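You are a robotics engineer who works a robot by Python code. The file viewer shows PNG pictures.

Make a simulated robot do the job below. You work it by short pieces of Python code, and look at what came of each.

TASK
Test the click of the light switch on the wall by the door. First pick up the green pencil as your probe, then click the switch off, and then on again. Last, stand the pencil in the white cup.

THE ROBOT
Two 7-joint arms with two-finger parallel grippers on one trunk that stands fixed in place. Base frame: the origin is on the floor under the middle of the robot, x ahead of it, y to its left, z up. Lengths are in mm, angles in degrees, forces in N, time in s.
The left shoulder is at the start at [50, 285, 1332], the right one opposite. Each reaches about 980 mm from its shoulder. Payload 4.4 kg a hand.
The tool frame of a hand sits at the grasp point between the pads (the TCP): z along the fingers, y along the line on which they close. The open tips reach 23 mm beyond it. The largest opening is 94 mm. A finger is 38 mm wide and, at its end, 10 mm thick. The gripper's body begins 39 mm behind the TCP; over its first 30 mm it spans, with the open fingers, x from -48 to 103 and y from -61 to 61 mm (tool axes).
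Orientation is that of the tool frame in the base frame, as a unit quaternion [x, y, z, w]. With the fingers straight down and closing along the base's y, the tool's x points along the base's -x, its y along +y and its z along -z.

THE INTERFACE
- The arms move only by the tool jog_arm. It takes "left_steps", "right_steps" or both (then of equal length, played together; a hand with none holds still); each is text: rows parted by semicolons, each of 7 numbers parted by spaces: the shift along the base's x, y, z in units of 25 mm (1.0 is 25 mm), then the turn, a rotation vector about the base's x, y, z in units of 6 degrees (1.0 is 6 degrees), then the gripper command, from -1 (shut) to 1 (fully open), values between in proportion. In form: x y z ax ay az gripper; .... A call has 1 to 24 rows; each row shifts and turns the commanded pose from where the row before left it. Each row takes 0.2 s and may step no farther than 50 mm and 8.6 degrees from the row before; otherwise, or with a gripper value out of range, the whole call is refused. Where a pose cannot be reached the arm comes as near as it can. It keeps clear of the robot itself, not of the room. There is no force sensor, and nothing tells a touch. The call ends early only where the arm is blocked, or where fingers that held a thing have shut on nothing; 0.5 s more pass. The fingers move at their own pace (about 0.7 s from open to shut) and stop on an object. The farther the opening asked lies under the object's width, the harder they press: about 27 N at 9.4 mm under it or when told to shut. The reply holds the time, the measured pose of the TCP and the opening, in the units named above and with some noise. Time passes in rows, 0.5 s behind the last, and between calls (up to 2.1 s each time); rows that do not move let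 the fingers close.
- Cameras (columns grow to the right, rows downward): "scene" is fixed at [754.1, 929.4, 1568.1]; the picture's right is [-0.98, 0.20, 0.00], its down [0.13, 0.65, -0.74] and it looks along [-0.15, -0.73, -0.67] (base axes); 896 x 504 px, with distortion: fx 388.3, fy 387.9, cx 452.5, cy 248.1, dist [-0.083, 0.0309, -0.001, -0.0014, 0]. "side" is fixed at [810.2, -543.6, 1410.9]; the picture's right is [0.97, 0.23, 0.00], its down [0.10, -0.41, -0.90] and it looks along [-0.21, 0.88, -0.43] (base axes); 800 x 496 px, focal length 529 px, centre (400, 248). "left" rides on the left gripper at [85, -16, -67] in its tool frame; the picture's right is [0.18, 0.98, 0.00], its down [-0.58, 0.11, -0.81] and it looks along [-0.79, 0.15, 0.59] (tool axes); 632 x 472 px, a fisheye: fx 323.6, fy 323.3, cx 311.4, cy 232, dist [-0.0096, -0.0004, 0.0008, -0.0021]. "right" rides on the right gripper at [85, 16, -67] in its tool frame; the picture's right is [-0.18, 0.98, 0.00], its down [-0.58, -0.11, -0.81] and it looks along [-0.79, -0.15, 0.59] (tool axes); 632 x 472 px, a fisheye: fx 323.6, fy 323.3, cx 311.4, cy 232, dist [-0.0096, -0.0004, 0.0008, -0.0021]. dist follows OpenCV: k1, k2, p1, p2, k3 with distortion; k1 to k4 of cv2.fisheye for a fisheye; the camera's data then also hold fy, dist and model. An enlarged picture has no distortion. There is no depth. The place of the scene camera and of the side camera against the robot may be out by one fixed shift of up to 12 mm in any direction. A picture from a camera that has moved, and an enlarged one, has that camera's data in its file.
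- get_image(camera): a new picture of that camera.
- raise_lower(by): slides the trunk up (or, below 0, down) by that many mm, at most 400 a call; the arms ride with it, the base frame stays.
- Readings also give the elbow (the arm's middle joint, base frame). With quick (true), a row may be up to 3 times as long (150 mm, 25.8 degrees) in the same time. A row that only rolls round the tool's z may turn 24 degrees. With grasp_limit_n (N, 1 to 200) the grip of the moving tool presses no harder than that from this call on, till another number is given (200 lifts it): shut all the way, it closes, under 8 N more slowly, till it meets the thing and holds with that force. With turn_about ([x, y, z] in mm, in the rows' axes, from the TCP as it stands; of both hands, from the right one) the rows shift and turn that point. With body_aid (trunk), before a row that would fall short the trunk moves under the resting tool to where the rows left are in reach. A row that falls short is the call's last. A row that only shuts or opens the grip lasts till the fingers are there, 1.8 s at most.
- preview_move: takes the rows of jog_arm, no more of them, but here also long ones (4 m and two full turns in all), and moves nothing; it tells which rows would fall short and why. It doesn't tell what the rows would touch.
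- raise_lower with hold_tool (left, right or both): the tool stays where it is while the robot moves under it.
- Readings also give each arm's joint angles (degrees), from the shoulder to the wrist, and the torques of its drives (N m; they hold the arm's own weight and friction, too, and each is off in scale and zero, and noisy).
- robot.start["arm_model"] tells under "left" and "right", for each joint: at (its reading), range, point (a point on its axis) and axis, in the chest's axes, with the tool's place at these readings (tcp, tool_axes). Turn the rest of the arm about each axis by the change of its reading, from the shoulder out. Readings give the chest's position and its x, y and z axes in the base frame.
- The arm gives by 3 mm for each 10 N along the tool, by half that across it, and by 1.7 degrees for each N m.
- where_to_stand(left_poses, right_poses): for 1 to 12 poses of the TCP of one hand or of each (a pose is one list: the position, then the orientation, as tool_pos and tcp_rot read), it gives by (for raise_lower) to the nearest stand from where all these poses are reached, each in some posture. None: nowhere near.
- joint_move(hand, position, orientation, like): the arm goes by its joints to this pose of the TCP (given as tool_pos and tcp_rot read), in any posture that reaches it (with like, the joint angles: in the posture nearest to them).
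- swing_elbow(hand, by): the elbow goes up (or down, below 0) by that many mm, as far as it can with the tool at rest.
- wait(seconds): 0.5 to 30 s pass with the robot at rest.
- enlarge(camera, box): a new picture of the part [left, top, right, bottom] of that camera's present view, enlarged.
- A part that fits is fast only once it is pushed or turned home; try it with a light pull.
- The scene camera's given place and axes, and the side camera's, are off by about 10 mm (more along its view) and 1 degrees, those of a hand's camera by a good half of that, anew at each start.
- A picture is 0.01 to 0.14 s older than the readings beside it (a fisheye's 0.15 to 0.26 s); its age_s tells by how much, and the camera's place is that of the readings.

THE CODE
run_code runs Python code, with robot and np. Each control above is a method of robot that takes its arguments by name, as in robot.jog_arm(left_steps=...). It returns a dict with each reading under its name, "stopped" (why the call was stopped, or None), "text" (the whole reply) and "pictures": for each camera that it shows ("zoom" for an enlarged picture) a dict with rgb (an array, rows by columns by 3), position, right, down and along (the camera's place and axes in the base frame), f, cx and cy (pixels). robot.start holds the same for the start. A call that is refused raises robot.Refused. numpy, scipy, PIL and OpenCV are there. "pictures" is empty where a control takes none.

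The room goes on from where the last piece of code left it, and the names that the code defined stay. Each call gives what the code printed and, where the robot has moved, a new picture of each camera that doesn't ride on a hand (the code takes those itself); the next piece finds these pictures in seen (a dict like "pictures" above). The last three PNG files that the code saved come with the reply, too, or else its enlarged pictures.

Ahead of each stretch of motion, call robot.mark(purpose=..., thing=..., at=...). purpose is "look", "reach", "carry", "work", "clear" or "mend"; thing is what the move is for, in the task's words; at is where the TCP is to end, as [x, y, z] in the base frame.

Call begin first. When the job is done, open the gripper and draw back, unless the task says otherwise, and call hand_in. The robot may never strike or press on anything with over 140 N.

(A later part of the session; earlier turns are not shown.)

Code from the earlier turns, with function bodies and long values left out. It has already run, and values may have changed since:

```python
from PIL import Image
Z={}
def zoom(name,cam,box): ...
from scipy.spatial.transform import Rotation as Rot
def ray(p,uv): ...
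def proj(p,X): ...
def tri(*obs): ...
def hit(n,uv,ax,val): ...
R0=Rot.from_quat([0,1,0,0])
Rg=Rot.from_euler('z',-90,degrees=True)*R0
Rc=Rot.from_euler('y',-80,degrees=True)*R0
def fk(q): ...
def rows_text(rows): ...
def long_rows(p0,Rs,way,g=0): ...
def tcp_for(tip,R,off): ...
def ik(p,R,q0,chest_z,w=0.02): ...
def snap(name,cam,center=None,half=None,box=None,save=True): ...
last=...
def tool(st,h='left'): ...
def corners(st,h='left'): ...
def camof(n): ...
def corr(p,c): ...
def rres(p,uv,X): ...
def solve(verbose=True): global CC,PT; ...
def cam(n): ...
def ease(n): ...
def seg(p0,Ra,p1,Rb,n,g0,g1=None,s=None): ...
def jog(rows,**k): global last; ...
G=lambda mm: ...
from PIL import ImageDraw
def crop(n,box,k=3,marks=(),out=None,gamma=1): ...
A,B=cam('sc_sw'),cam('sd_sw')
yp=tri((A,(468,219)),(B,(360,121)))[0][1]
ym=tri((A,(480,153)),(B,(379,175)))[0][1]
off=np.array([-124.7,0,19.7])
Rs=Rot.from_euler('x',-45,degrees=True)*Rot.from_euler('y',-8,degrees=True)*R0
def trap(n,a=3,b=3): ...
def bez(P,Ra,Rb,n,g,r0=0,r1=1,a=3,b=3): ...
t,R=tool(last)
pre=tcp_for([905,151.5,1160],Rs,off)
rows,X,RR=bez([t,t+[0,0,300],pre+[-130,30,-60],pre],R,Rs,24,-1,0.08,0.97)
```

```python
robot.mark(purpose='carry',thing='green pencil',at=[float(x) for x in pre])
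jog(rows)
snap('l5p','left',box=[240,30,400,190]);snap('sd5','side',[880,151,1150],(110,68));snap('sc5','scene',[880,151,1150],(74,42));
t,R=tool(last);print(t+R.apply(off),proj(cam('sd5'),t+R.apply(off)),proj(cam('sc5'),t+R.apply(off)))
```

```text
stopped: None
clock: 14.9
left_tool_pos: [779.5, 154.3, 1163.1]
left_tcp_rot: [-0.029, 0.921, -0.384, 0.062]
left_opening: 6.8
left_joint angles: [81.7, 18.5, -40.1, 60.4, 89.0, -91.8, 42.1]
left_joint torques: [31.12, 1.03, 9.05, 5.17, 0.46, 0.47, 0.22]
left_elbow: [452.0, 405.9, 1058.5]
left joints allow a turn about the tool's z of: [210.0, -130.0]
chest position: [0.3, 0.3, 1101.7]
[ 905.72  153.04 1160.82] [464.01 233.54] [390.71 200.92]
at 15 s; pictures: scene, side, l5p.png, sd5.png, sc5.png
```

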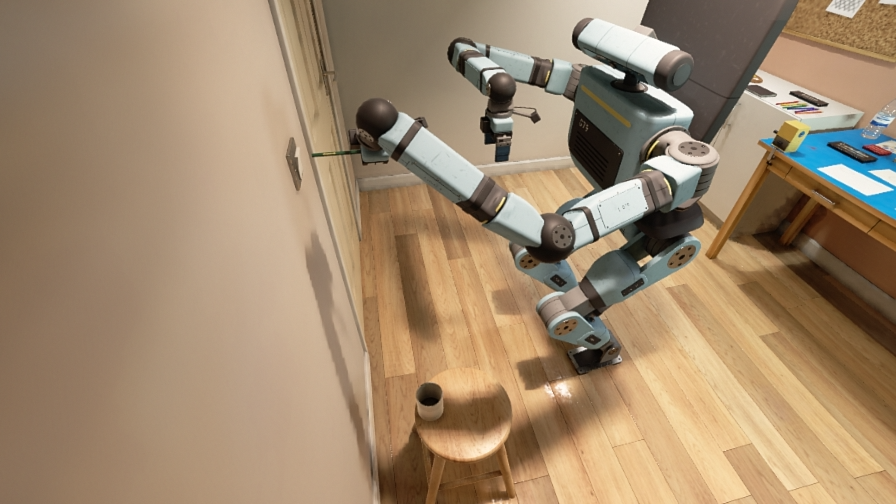

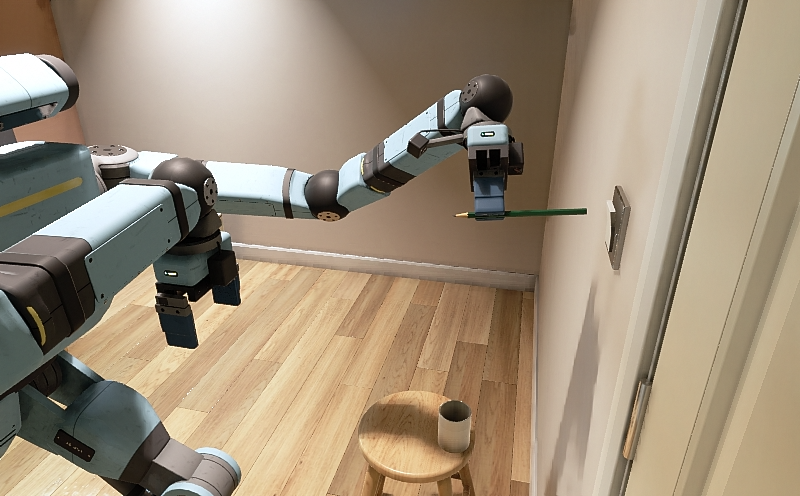

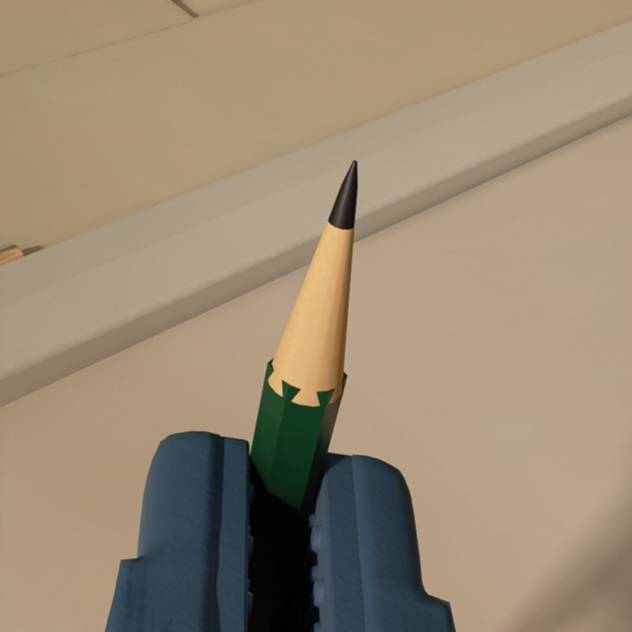

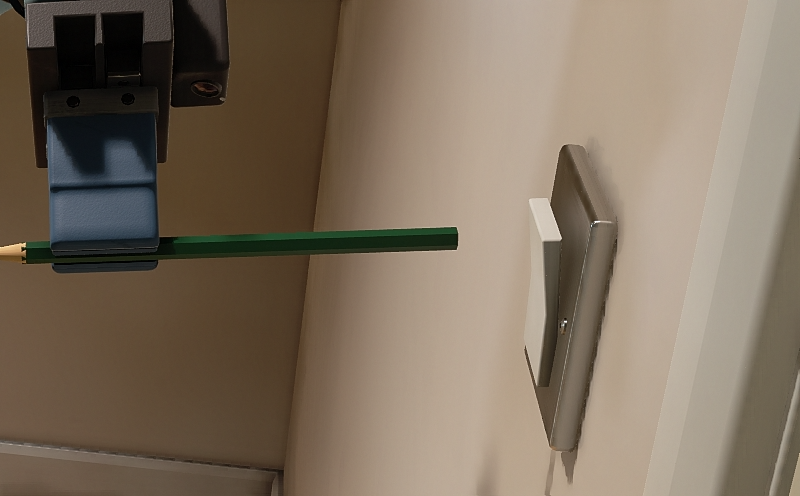

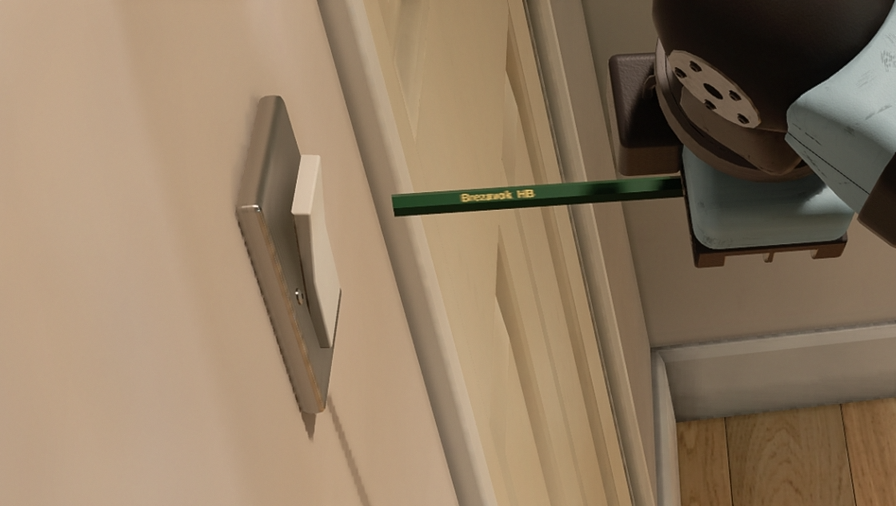

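```python
E,e=tri((cam('sd5'),(457.5,238)),(cam('sc5'),(393,205)));print(E,e)
t,R=tool(last);off2=R.inv().apply(E-t);print(off2)
print({c:seen[c]['rgb'].mean() for c in seen})
```

```text
[ 904.5   153.47 1159.07] [0.8, 0.8]
[-123.38    1.55   20.45]
{'scene': np.float64(135.48858831727136), 'side': np.float64(141.36134324596773)}
at 15 s; pictures: none, as the robot has not moved
```

```python
t,R=tool(last);d=np.array([31.2,-1,0.5])
robot.mark(purpose='work',thing='light switch (click off)',at=[float(x) for x in t+d])
jog(seg(t,R,t+d,R,7,-1,s=[0,.18,.45,.68,.81,.89,.95,1]))
snap('l6p','left',box=[240,30,400,190]);snap('sd6','side',box=[570,175,660,280]);snap('sc6','scene',box=[265,125,325,200]);
```

```text
stopped: None
clock: 16.5
left_tool_pos: [809.1, 152.5, 1164.0]
left_tcp_rot: [-0.03, 0.921, -0.384, 0.059]
left_opening: 6.8
left_joint angles: [84.8, 15.1, -40.6, 50.6, 88.1, -91.8, 36.9]
left_joint torques: [32.54, 1.44, 8.01, 4.81, 0.1, 1.25, 0.17]
left_elbow: [459.5, 379.1, 1081.1]
left joints allow a turn about the tool's z of: [200.0, -130.0]
chest position: [-0.5, -0.4, 1100.8]
at 16 s; pictures: scene, side, l6p.png, sd6.png, sc6.png
```

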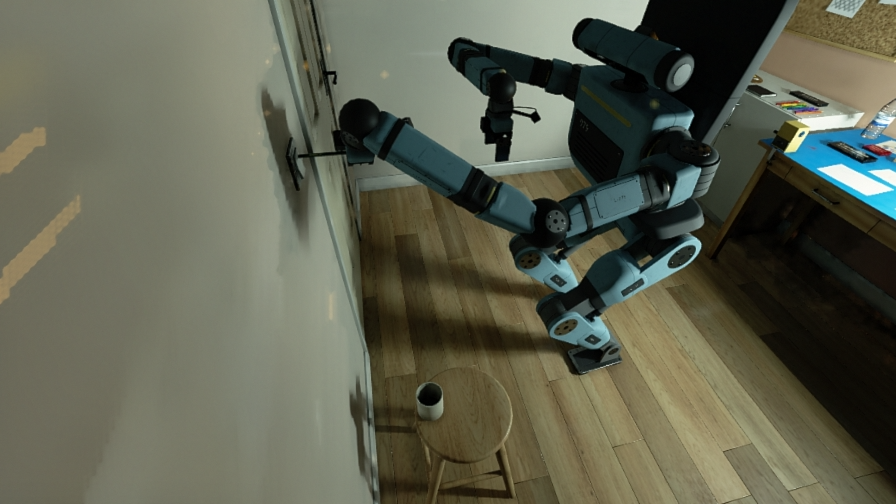

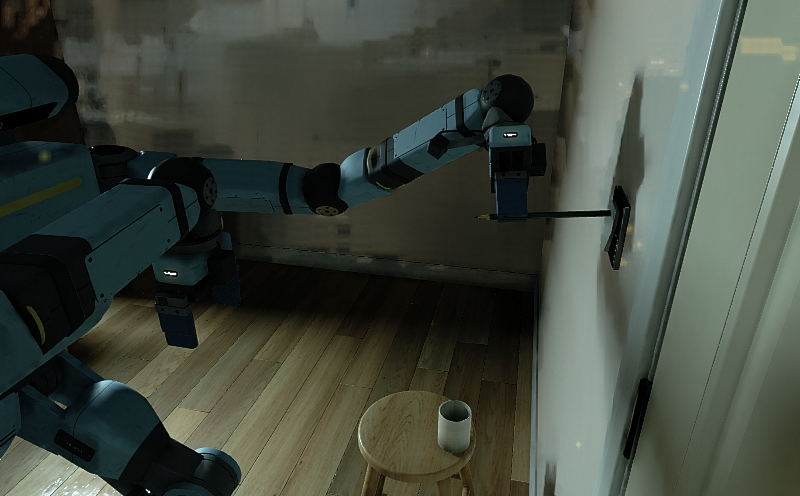

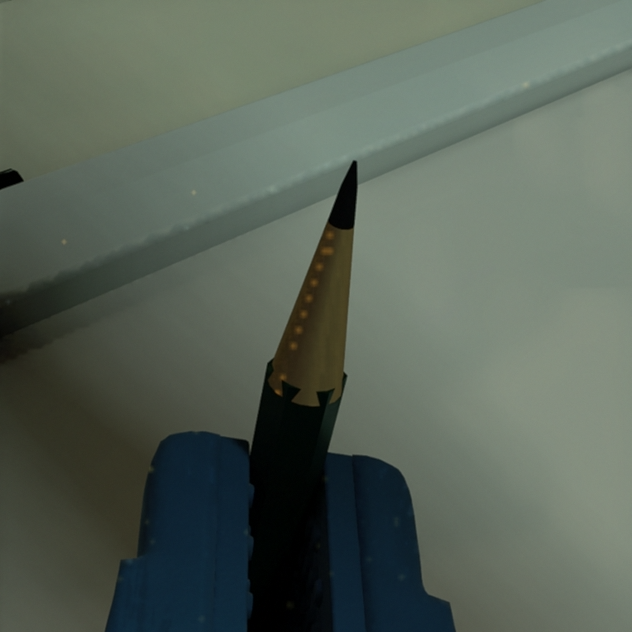

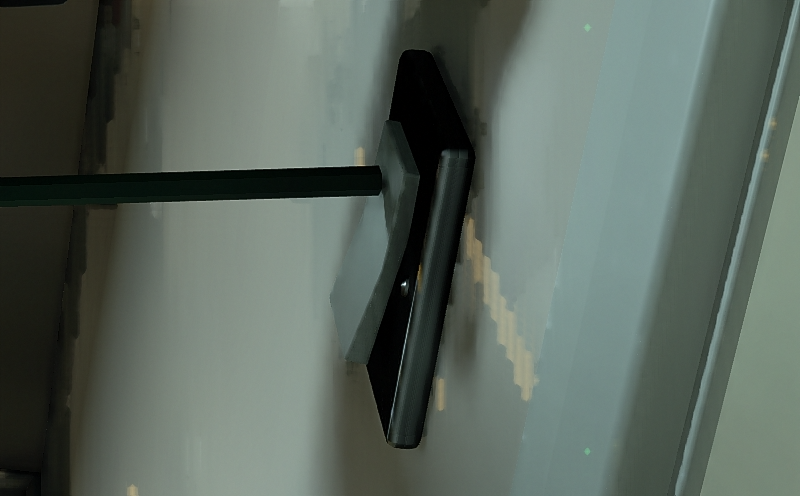

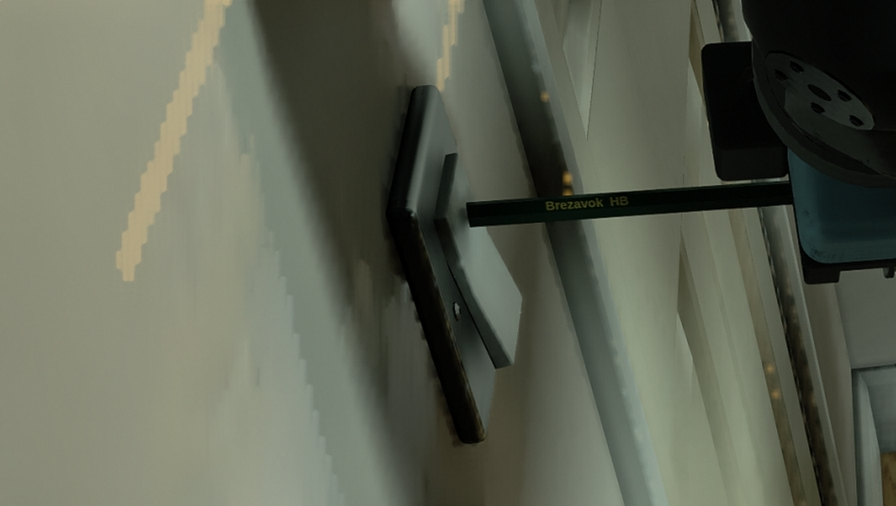

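```python
E,e=tri((cam('sd6'),(381,180)),(cam('sc6'),(468,214)));print(E,e)
t,R=tool(last);dz=1122.5-E[2];dx=934.3-E[0];print(dx,dz)
W=np.array([[-5,0,0],[-12,0,.08*dz],[-16,0,.33*dz],[-17,0,.67*dz],[-15,0,.92*dz],[-11,0,dz],[-6.5,0,dz],[dx-4,0,dz],[dx-1.7,0,dz],[dx,0,dz]])
robot.mark(purpose='work',thing='light switch (click on)',at=[float(x) for x in t+W[-1]])
jog(long_rows(t,R,[(t+w,R) for w in W],-1))
snap('l7p','left',box=[240,30,400,190]);snap('sd7','side',box=[570,175,660,280]);snap('sc7','scene',box=[265,125,325,200]);
```

```text
[ 933.98  152.07 1159.63] [0.6, 0.6]
0.3240309330535638 -37.1325952999789
stopped: None
clock: 18.7
left_tool_pos: [809.4, 152.8, 1124.5]
left_tcp_rot: [-0.03, 0.921, -0.384, 0.059]
left_opening: 6.8
left_joint angles: [81.3, 16.4, -41.5, 53.2, 88.3, -89.5, 36.1]
left_joint torques: [32.61, 1.23, 8.38, 5.72, 0.22, 1.13, 0.25]
left_elbow: [455.1, 390.9, 1057.1]
left joints allow a turn about the tool's z of: [200.0, -130.0]
chest position: [-0.2, -0.5, 1100.8]
at 19 s; pictures: scene, side, l7p.png, sd7.png, sc7.png
```

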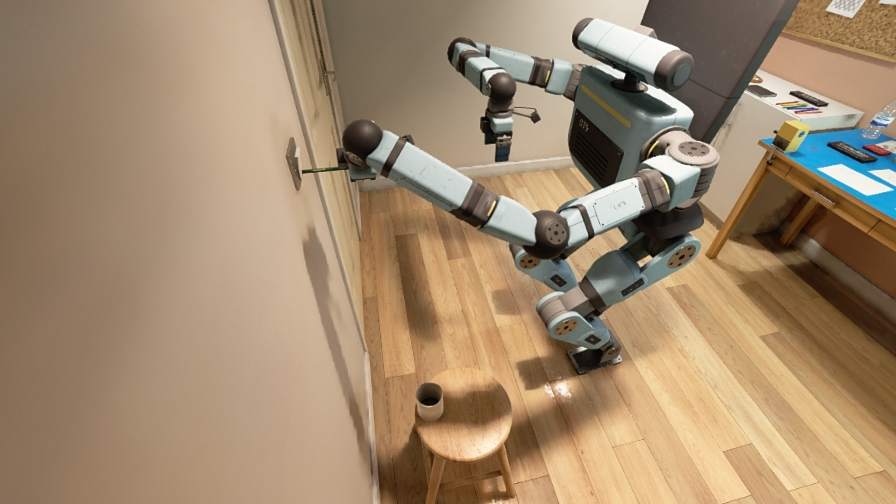

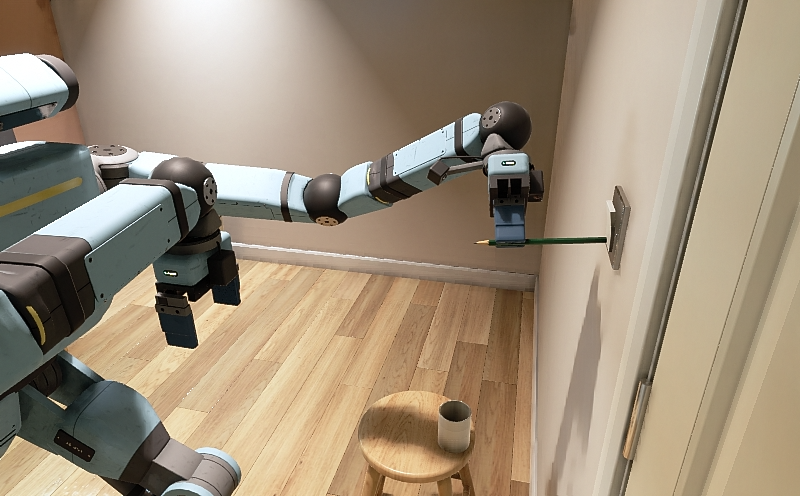

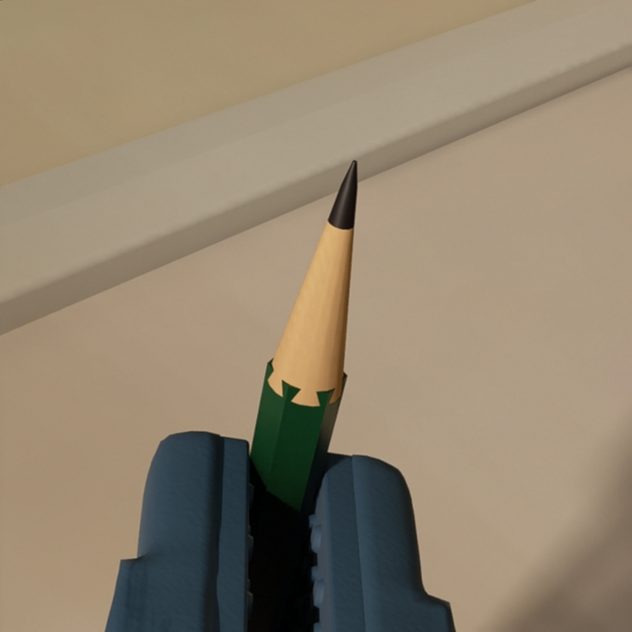

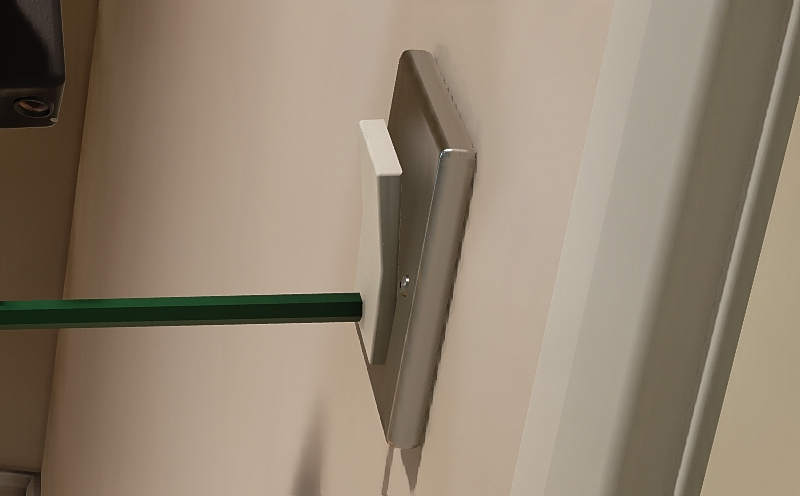

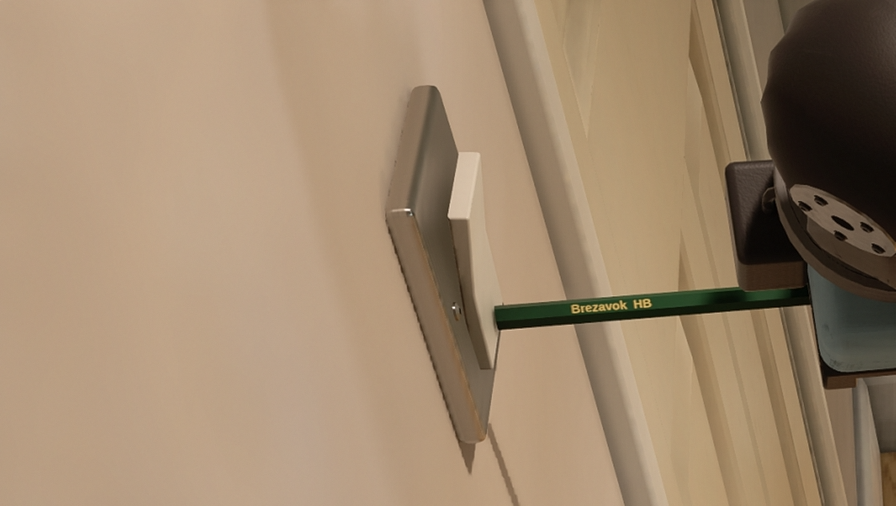

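```python
cup=PT['cup']
def cyl(n,uv,r=35):
    o,d=ray(cam(n),uv);a=d[:2]@d[:2];w=o[:2]-cup[:2];b=w@d[:2];c=w@w-r*r;return o+d*(-b+np.sqrt(b*b-a*c))/a
print('floor',cyl('sc2',(230,218)),cyl('sc_stool',(298,181)),cyl('l_stool',(250,481)),cyl('l1',(331,526)))
print('inner',[np.linalg.norm(hit(cam('sd2'),u,2,cup[2])[:2]-cup[:2]) for u in [(559,262),(709,268)]])
off=np.array([-124.2,0.5,20.])
Rc=Rot.from_euler('y',-78,degrees=True)*R0
above=tcp_for([cup[0]-10,cup[1],570],Rc,off)
t,R=tool(last)
rows,X,RR=bez([t,t+[-130,10,-20],above+[0,0,220],above],R,Rc,20,-1,0.04,0.93)
for x,r in zip(X,RR):print(np.round(x),np.round(x+r.apply(off)))
print(robot.preview_move(left_steps=rows_text(rows+[[0,0,-4.8,0,0,0,-1],[-4,0,3,0,0,0,1]]))['text'])
```

```text
floor [713.91 392.39 457.  ] [714.62 392.3  454.49] [753.61 429.79 460.14] [753.71 427.96 451.77]
inner [np.float64(34.99008116283599), np.float64(35.10987984745058)]
max step 46.01972580900403 5.524672593696089
[ 809.  153. 1124.] [ 935.  152. 1121.]
[ 802.  154. 1123.] [ 927.  152. 1119.]
[ 783.  159. 1114.] [ 909.  157. 1110.]
[ 760.  171. 1092.] [ 886.  173. 1096.]
[ 739.  191. 1057.] [ 864.  196. 1070.]
[ 723.  212. 1019.] [ 846.  221. 1043.]
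[711. 234. 980.] [ 832.  244. 1014.]
[701. 255. 941.] [819. 268. 984.]
[694. 275. 900.] [807. 290. 953.]
[687. 295. 859.] [795. 311. 922.]
[682. 315. 818.] [784. 331. 889.]
[677. 334. 776.] [773. 349. 856.]
[673. 352. 734.] [763. 366. 822.]
[670. 369. 692.] [752. 382. 787.]
[668. 385. 649.] [741. 396. 750.]
[666. 399. 605.] [731. 407. 712.]
[665. 411. 560.] [721. 416. 673.]
[664. 421. 515.] [711. 422. 632.]
[663. 425. 482.] [709. 426. 599.]
[663. 426. 461.] [709. 427. 578.]
[663. 427. 453.] [709. 427. 570.]
left hand would fall short: row 21, 22 (row 21: joint 4 at its end (1 is at the shoulder); short by 67.0 mm and 0.0 degrees; another posture of the arm reaches the last pose; with body_aid the robot looks for a place from which the rows are in reach)
at 19 s; pictures: scene, side
```

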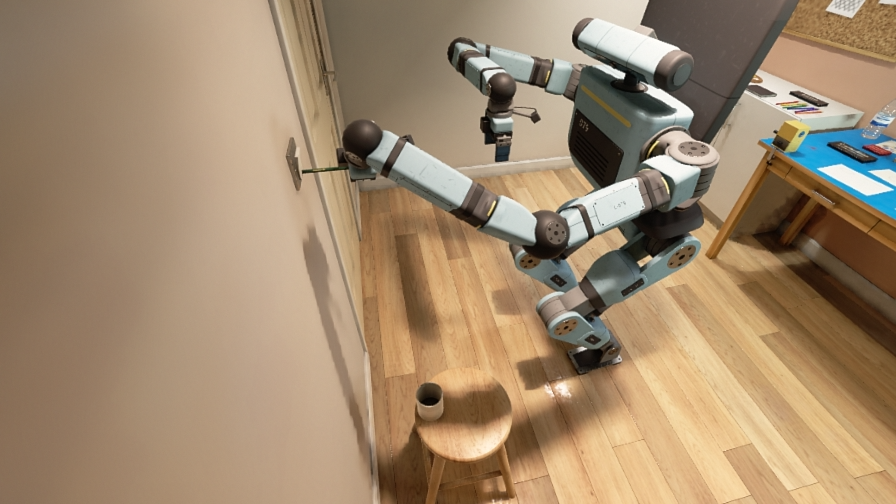

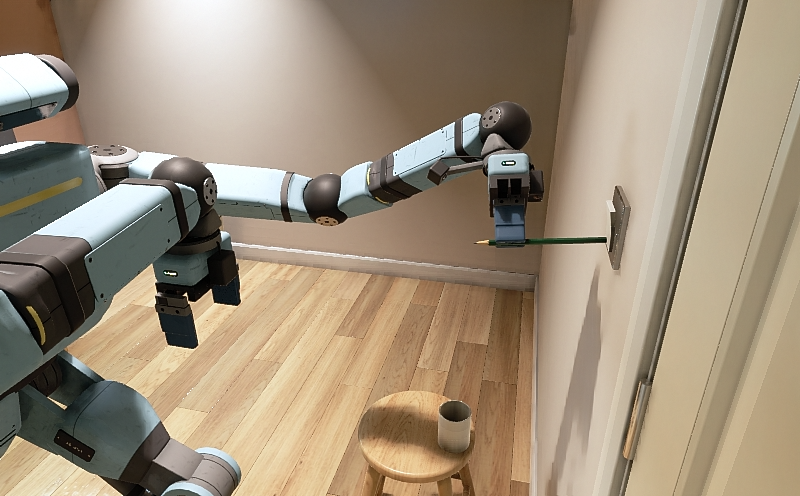

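```python
def Rcup(psi,phi):
    p,f=np.radians(psi),np.radians(phi);h=np.array([np.cos(p),-np.sin(p),0]);up=np.array([0,0,1.])
    z=h*np.cos(f)-up*np.sin(f);x=up*np.cos(f)+h*np.sin(f)
    return Rot.from_matrix(np.array([x,np.cross(z,x),z]).T),h
t,R=tool(last)
for psi in [0,15,30,45]:
    Rc,h=Rcup(psi,12);above=tcp_for(np.r_[cup[:2],570]-10*h,Rc,off)
    rows,X,RR=bez([t,t+[-130,10,-20],above+[0,0,150],above],R,Rc,20,-1,0.03,0.97)
    q=last['left_joint angles'];Q=[]
    for x,r in zip(list(X)+[above-[0,0,115]],RR+[Rc]): q,e,el=ik(x,r,q,1101);Q.append(np.r_[q,e,el])
    print(psi,above,np.degrees((Rc*R.inv()).magnitude()));print(np.round(np.array(Q)[[5,10,15,20,21]]))
    print(robot.preview_move(left_steps=rows_text(rows+[[0,0,-4.7,0,0,0,-1],[*(-4*h[:2]),3,0,0,0,1]]))['text'])
```

```text
max step 33.04448316271834 9.484545216156757
0 [714.98 427.56 695.64] 149.27048248193657
[[ 61.  30. -32.  83.  90. -74.  64.   0. 381. 483. 933.]
 [ 31.  35. -17.  95.  83. -44.  92.   0. 246. 524. 816.]
 [ 15.  21.   0.  92.  57. -28. 126.   0. 168. 436. 727.]
 [ 14.   4.  15.  82.  39. -24. 141.   0. 171. 322. 700.]
 [ 16.   2.  20.  64.  78. -19.  94.   0. 187. 303. 704.]]
every row is in reach
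max step 33.07340064674319 8.823698358873738
15 [715.24 428.51 695.64] 138.8698858286284
[[ 62.  29. -33.  81.  91. -77.  63.   0. 386. 481. 941.]
 [ 35.  37. -18.  92.  91. -52.  86.   0. 259. 531. 832.]
 [ 18.  33. -10.  88.  84. -29. 112.   0. 178. 511. 770.]
 [ 14.  25.  -5.  79.  72. -21. 131.   0. 162. 458. 734.]
 [ 17.  11.  10.  60.  94. -29.  88.   0. 187. 371. 713.]]
every row is in reach
max step 33.09702284536425 8.188044153582892
30 [715.73 429.36 695.64] 128.8657783302739
[[ 63.  29. -33.  79.  92. -80.  62.   0. 391. 478. 948.]
 [ 38.  37. -21.  88.  97. -60.  82.   0. 275. 534. 847.]
 [ 22.  35. -12.  82. 100. -42.  98.   0. 197. 526. 789.]
 [ 18.  30.  -9.  73. 101. -32. 106.   0. 179. 493. 759.]
 [ 20.  20.  -2.  53. 110. -40.  80.   0. 206. 428. 738.]]
every row is in reach
max step 33.113754036690196 7.586987770118348
45 [716.43 430.06 695.64] 119.4061812369135
[[ 65.  28. -34.  77.  94. -83.  60.   0. 396. 475. 955.]
 [ 42.  37. -23.  83. 101. -68.  78.   0. 292. 533. 862.]
 [ 27.  37. -15.  75. 109. -55.  90.   0. 222. 532. 808.]
 [ 23.  32. -12.  64. 112. -49.  94.   0. 209. 503. 778.]
 [ 28.  24.  -9.  41. 116. -56.  74.   0. 246. 451. 768.]]
every row is in reach
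at 19 s; pictures: scene, side
```

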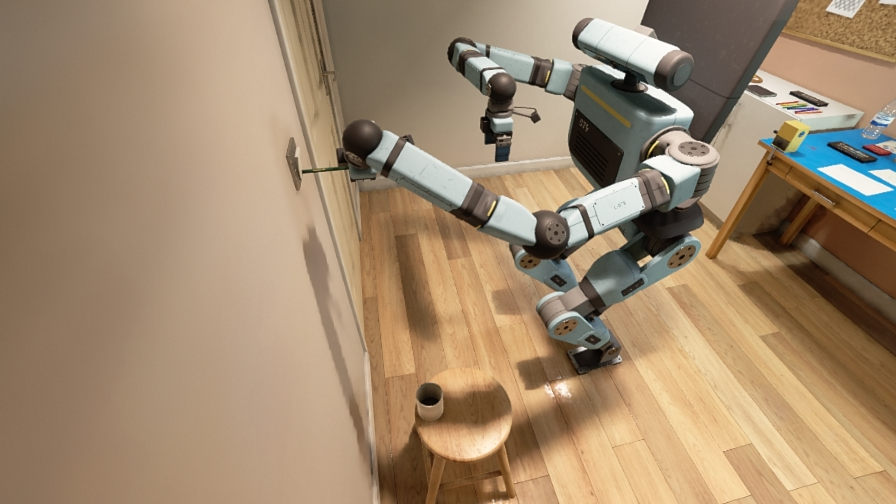

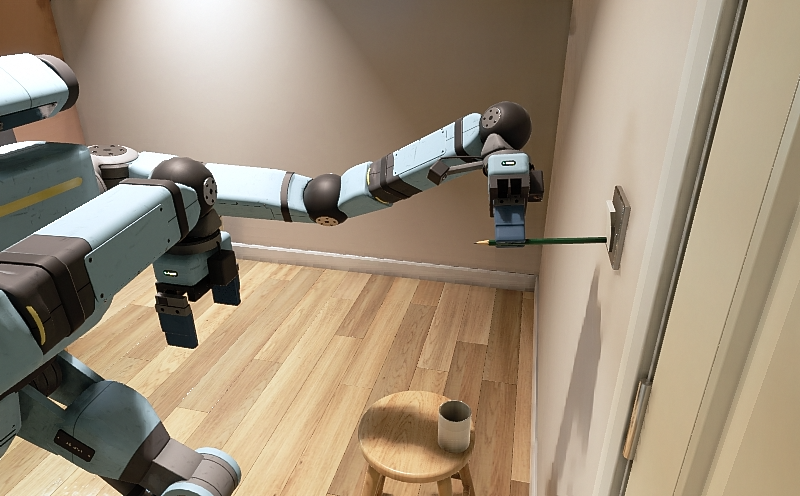

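```python
Rc,h=Rcup(35,12);above=tcp_for(np.r_[cup[:2],570]-10*h,Rc,off)
rows,X,RR=bez([t,t+[-130,10,-20],above+[0,0,150],above],R,Rc,21,-1,0.03,0.97)
Es=np.array([x+r.apply(off) for x,r in zip(X,RR)]);print(np.round(Es[::2]))
assert Es[1:,0].max()<Es[0,0] and Es[:,2].min()>568 and X[-1][2]>Es[-1][2]+100
robot.mark(purpose='carry',thing='green pencil to the white cup',at=[float(x) for x in above-[0,0,114]])
jog(rows)
snap('l8','left');snap('sd8','side',[715,427,580],(110,75));snap('sc8','scene',[715,427,580],(90,52));
t,R=tool(last);print(t+R.apply(off),proj(cam('sd8'),t+R.apply(off)),proj(cam('sc8'),t+R.apply(off)))
```

```text
max step 31.23786224461611 7.533381468022313
[[ 935.  152. 1121.]
 [ 916.  156. 1115.]
 [ 876.  198. 1071.]
 [ 846.  252. 1008.]
 [ 821.  303.  941.]
 [ 798.  347.  873.]
 [ 776.  384.  806.]
 [ 755.  412.  740.]
 [ 735.  430.  676.]
 [ 717.  435.  613.]
 [ 711.  433.  575.]]
stopped: None
clock: 23.3
left_tool_pos: [716.1, 430.1, 696.2]
left_tcp_rot: [0.743, -0.237, 0.598, 0.186]
left_opening: 6.8
left_joint angles: [19.3, 31.0, -10.3, 70.4, 105.5, -37.4, 101.6]
left_joint torques: [17.66, 13.57, 7.96, 9.02, 0.55, 0.08, 0.21]
left_elbow: [185.2, 495.3, 768.1]
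left joints allow a turn about the tool's z of: [270.0, -100.0]
chest position: [-0.6, -0.6, 1102.8]
[710.35 434.6  570.61] [384.98 265.35] [465.78 221.21]
at 23 s; pictures: scene, side, l8.png, sd8.png, sc8.png
```

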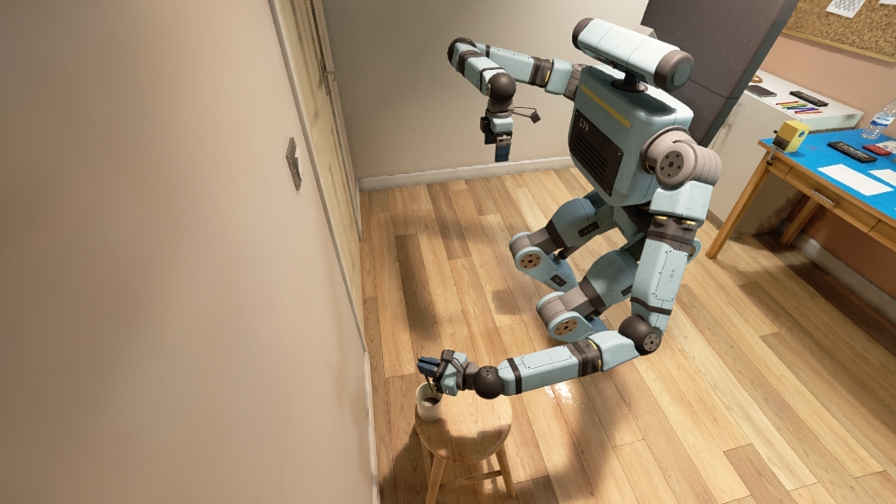

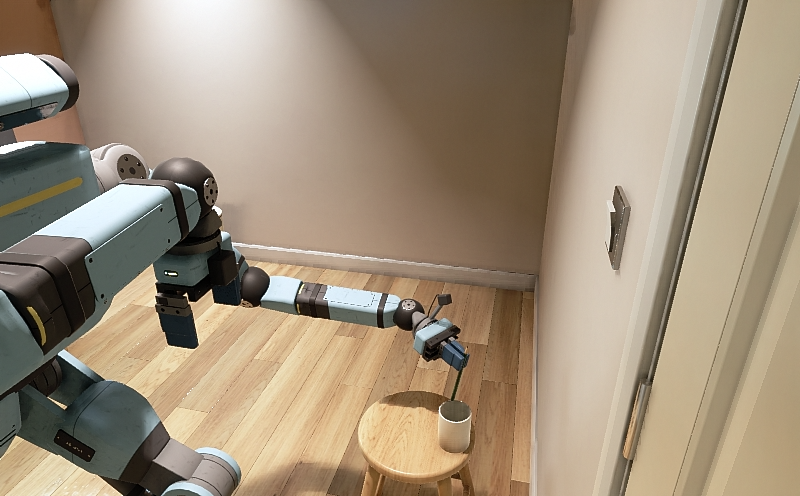

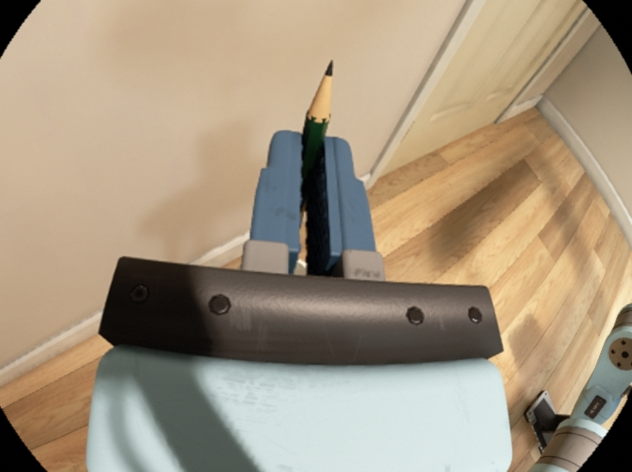

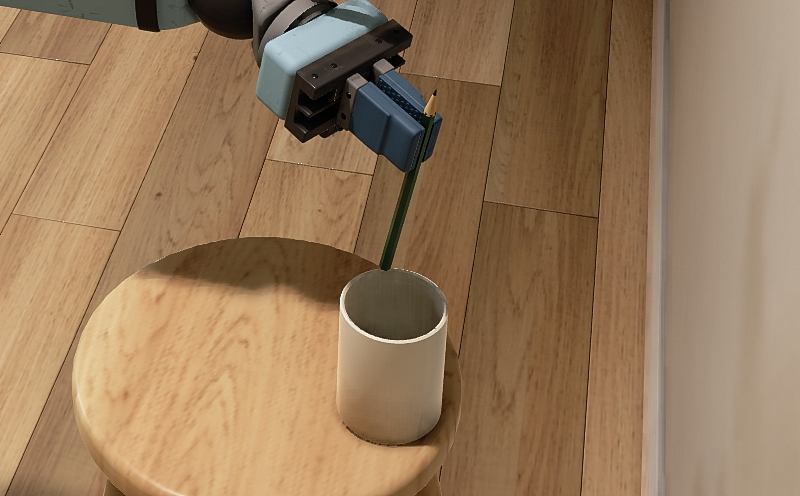

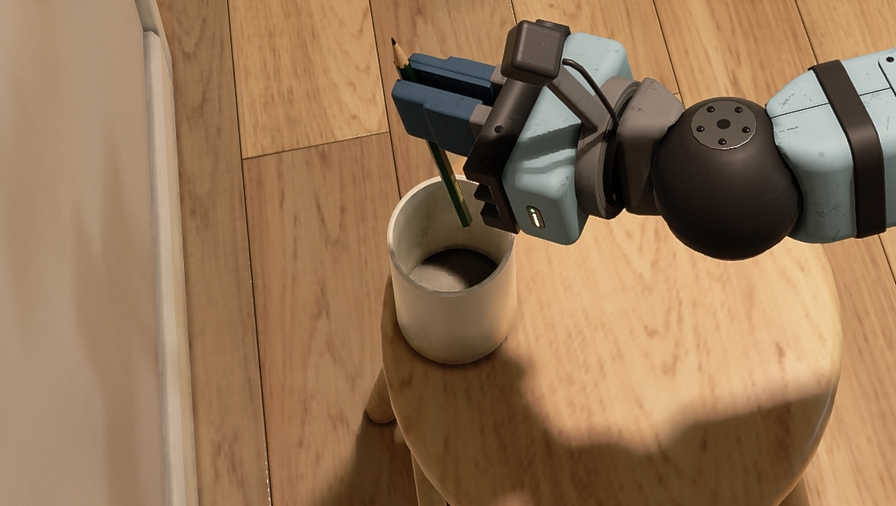

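```python
E,e=tri((cam('sd8'),(385,266.5)),(cam('sc8'),(466.5,222.5)));print(E,e)
t,R=tool(last);goal=t+[0,0,455.8-E[2]]
robot.mark(purpose='carry',thing='green pencil into the white cup',at=[float(x) for x in goal])
jog(seg(t,R,goal,R,9,-1))
snap('l9p','left',box=[240,30,400,190]);snap('sd9','side',[715,427,540],(80,55));snap('sc9','scene',[715,427,540],(74,42));
t,R=tool(last);print(t+R.apply(off))
```

```text
[710.17 434.91 569.35] [0.1, 0.1]
stopped: None
clock: 25.6
left_tool_pos: [715.5, 429.8, 582.5]
left_tcp_rot: [0.742, -0.236, 0.599, 0.185]
left_opening: 6.8
left_joint angles: [22.4, 22.0, -5.0, 50.0, 112.2, -44.3, 78.6]
left_joint torques: [18.35, 12.24, 4.95, 9.53, 0.54, -0.18, 0.27]
left_elbow: [216.6, 444.1, 752.0]
left joints allow a turn about the tool's z of: [250.0, -100.0]
chest position: [-0.5, -0.6, 1102.8]
[710.09 434.22 456.89]
at 26 s; pictures: scene, side, l9p.png, sd9.png, sc9.png
```

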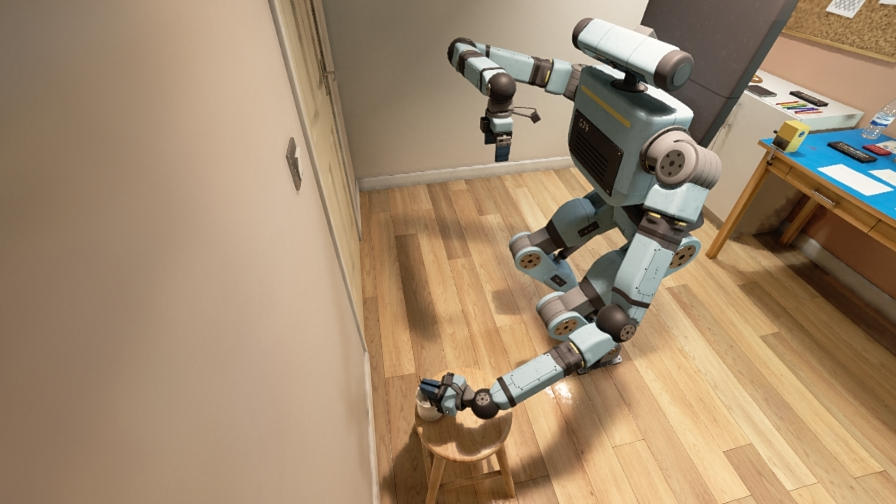

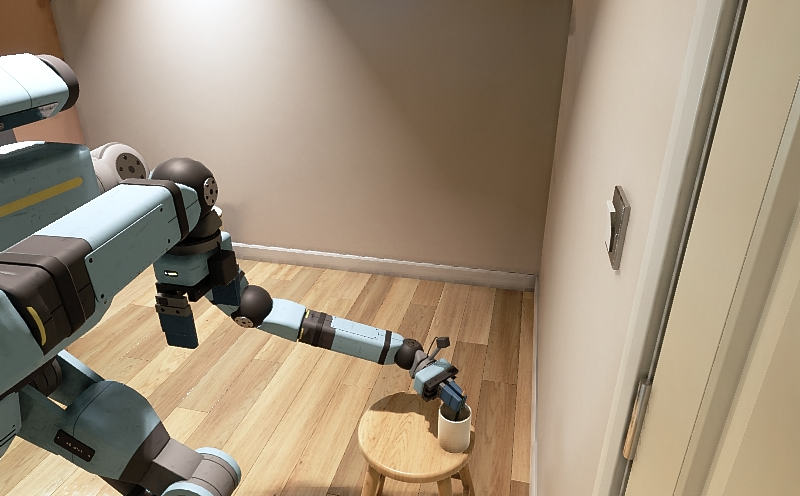

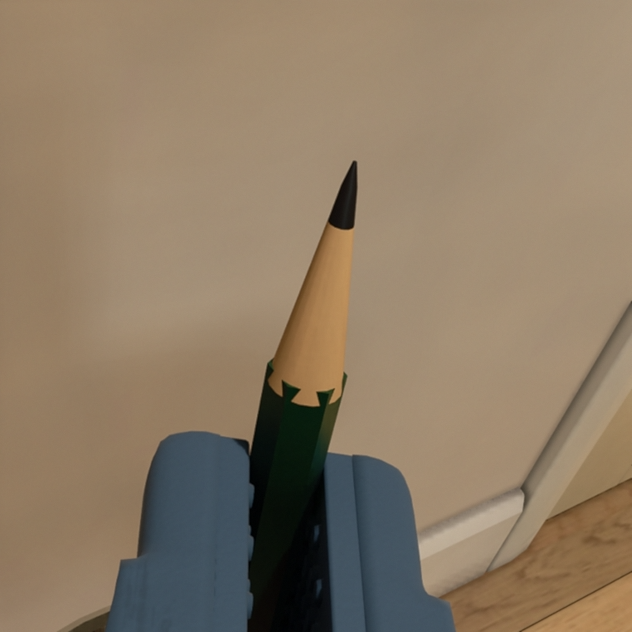

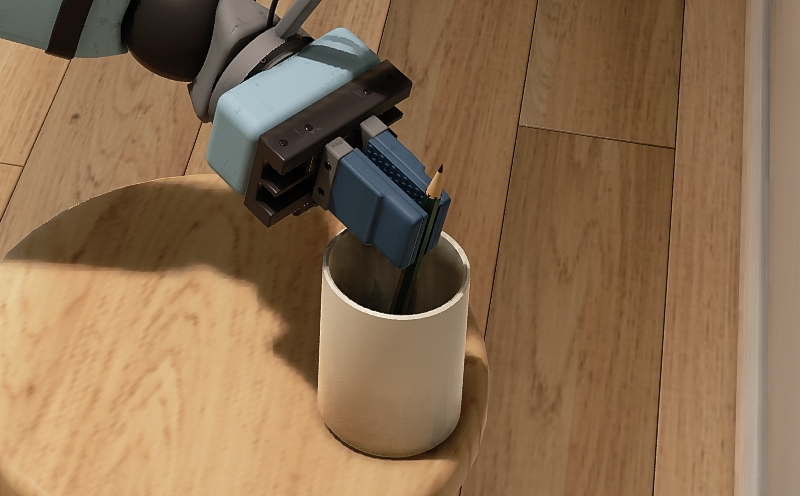

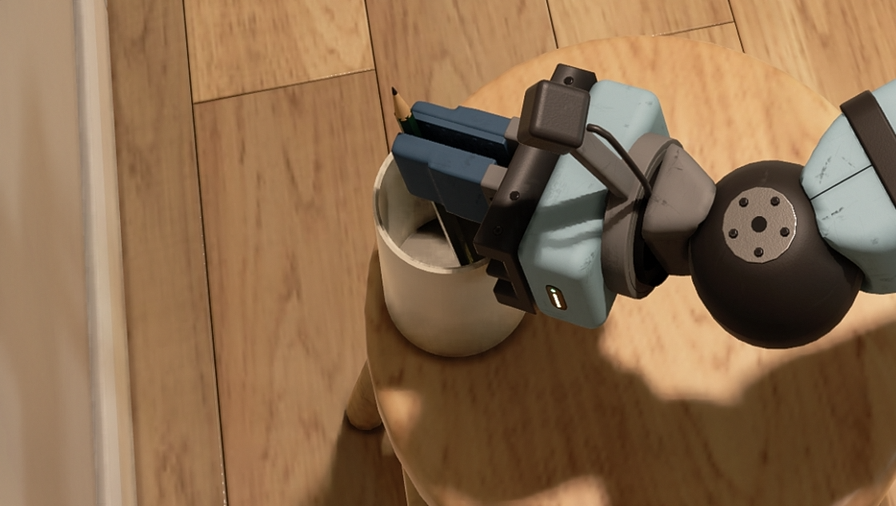

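```python
t,R=tool(last);goal=t-110*h+[0,0,100]
robot.mark(purpose='clear',thing='green pencil',at=[float(x) for x in goal])
rows=[[0,0,0,0,0,0,G(35)]]+seg(t,R,goal,R,8,G(35),1)
jog(rows)
snap('l10','left');snap('sd10','side',[700,427,540],(100,65));snap('sc10','scene',[700,427,540],(74,42));
```

```text
stopped: None
clock: 28.0
left_tool_pos: [627.4, 494.1, 681.7]
left_tcp_rot: [0.743, -0.237, 0.597, 0.188]
left_opening: 93.4
left_joint angles: [5.7, 36.6, -1.9, 78.3, 113.0, -41.0, 97.0]
left_joint torques: [13.05, 17.06, 8.64, 8.29, 0.71, -0.03, 0.23]
left_elbow: [101.6, 533.4, 768.5]
left joints allow a turn about the tool's z of: [270.0, -100.0]
chest position: [-0.6, -0.6, 1102.5]
at 28 s; pictures: scene, side, l10.png, sd10.png, sc10.png
```

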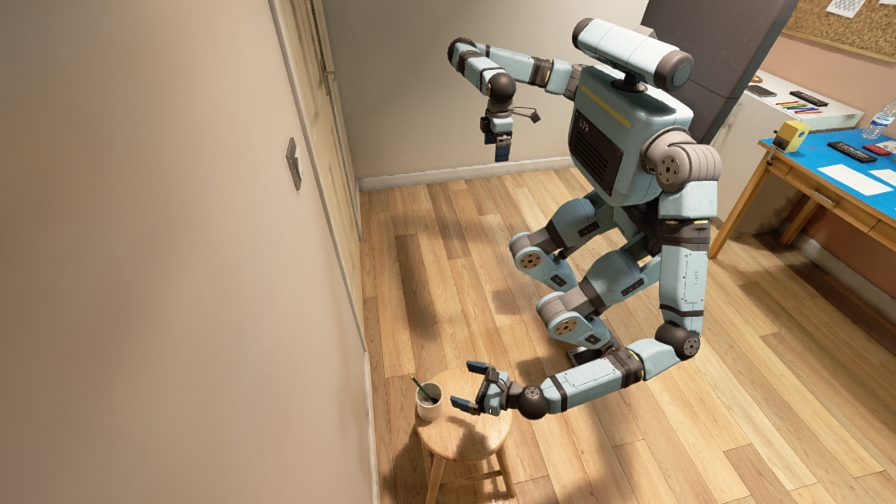

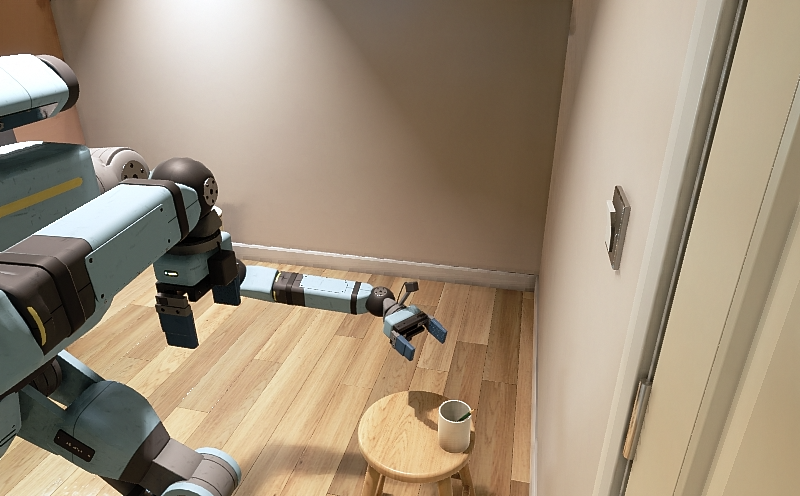

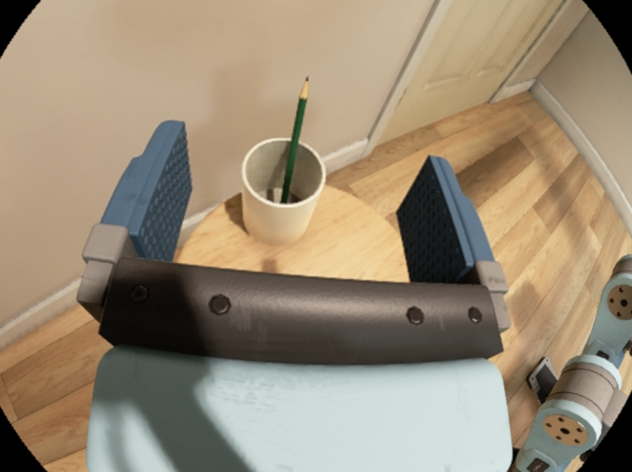

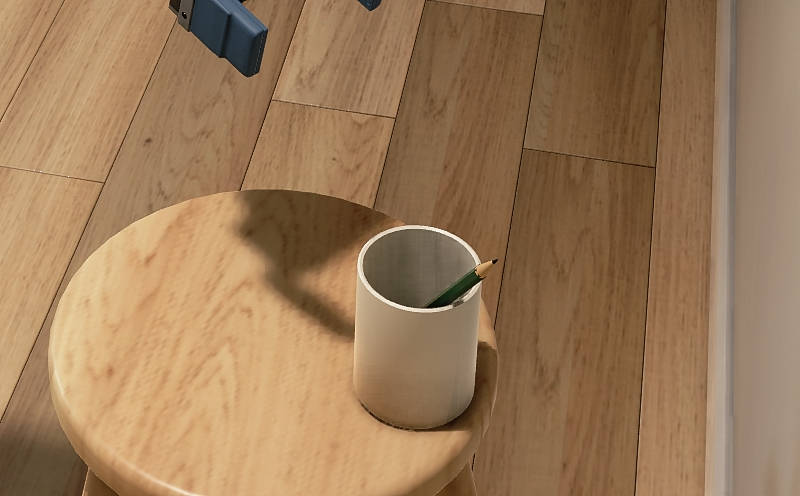

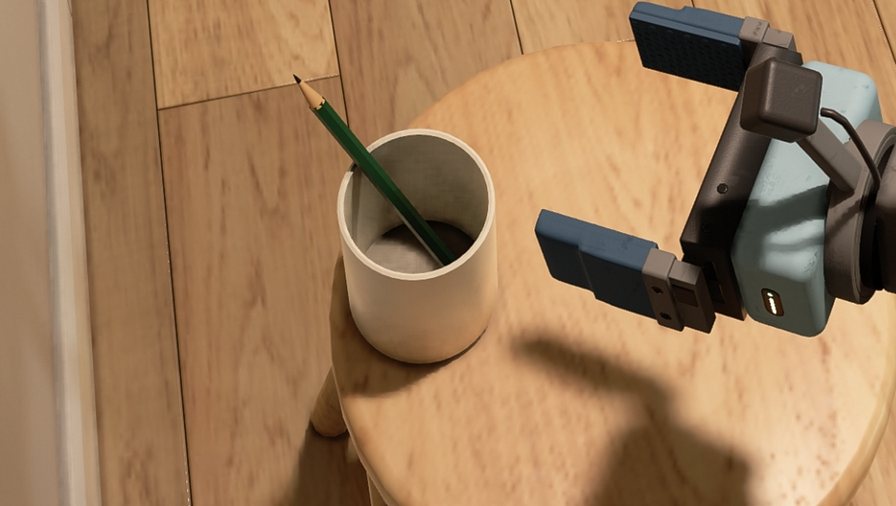

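```python
print('cup',tri((cam('sd10'),(419.5,269)),(cam('sc10'),(416,204))),cup)
T,e=tri((cam('sd10'),(498,259)),(cam('sc10'),(293,74)));print('point',T,e,'lean',np.degrees(np.arccos((T[2]-455)/174)))
snap('sd11','side',box=[570,175,660,280]);snap('sc11','scene',[700,427,540],(74,42));
```

```text
cup (array([718.88, 427.29, 542.22]), [0.1, 0.1]) [718.72 427.06 543.55]
point [768.1  380.66 600.9 ] [0.1, 0.1] lean 33.016324201181305
at 28 s; pictures: sd11.png, sc11.png
```

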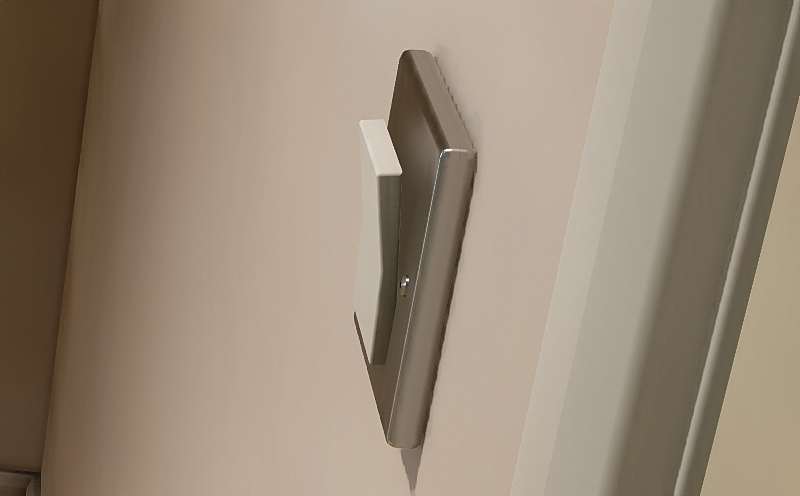

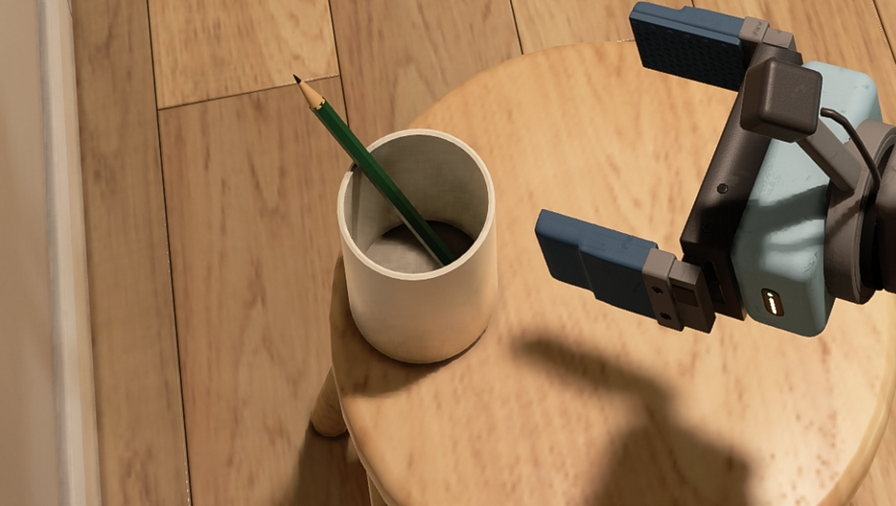

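Request:
hand_in()

```text
Handed in.
```

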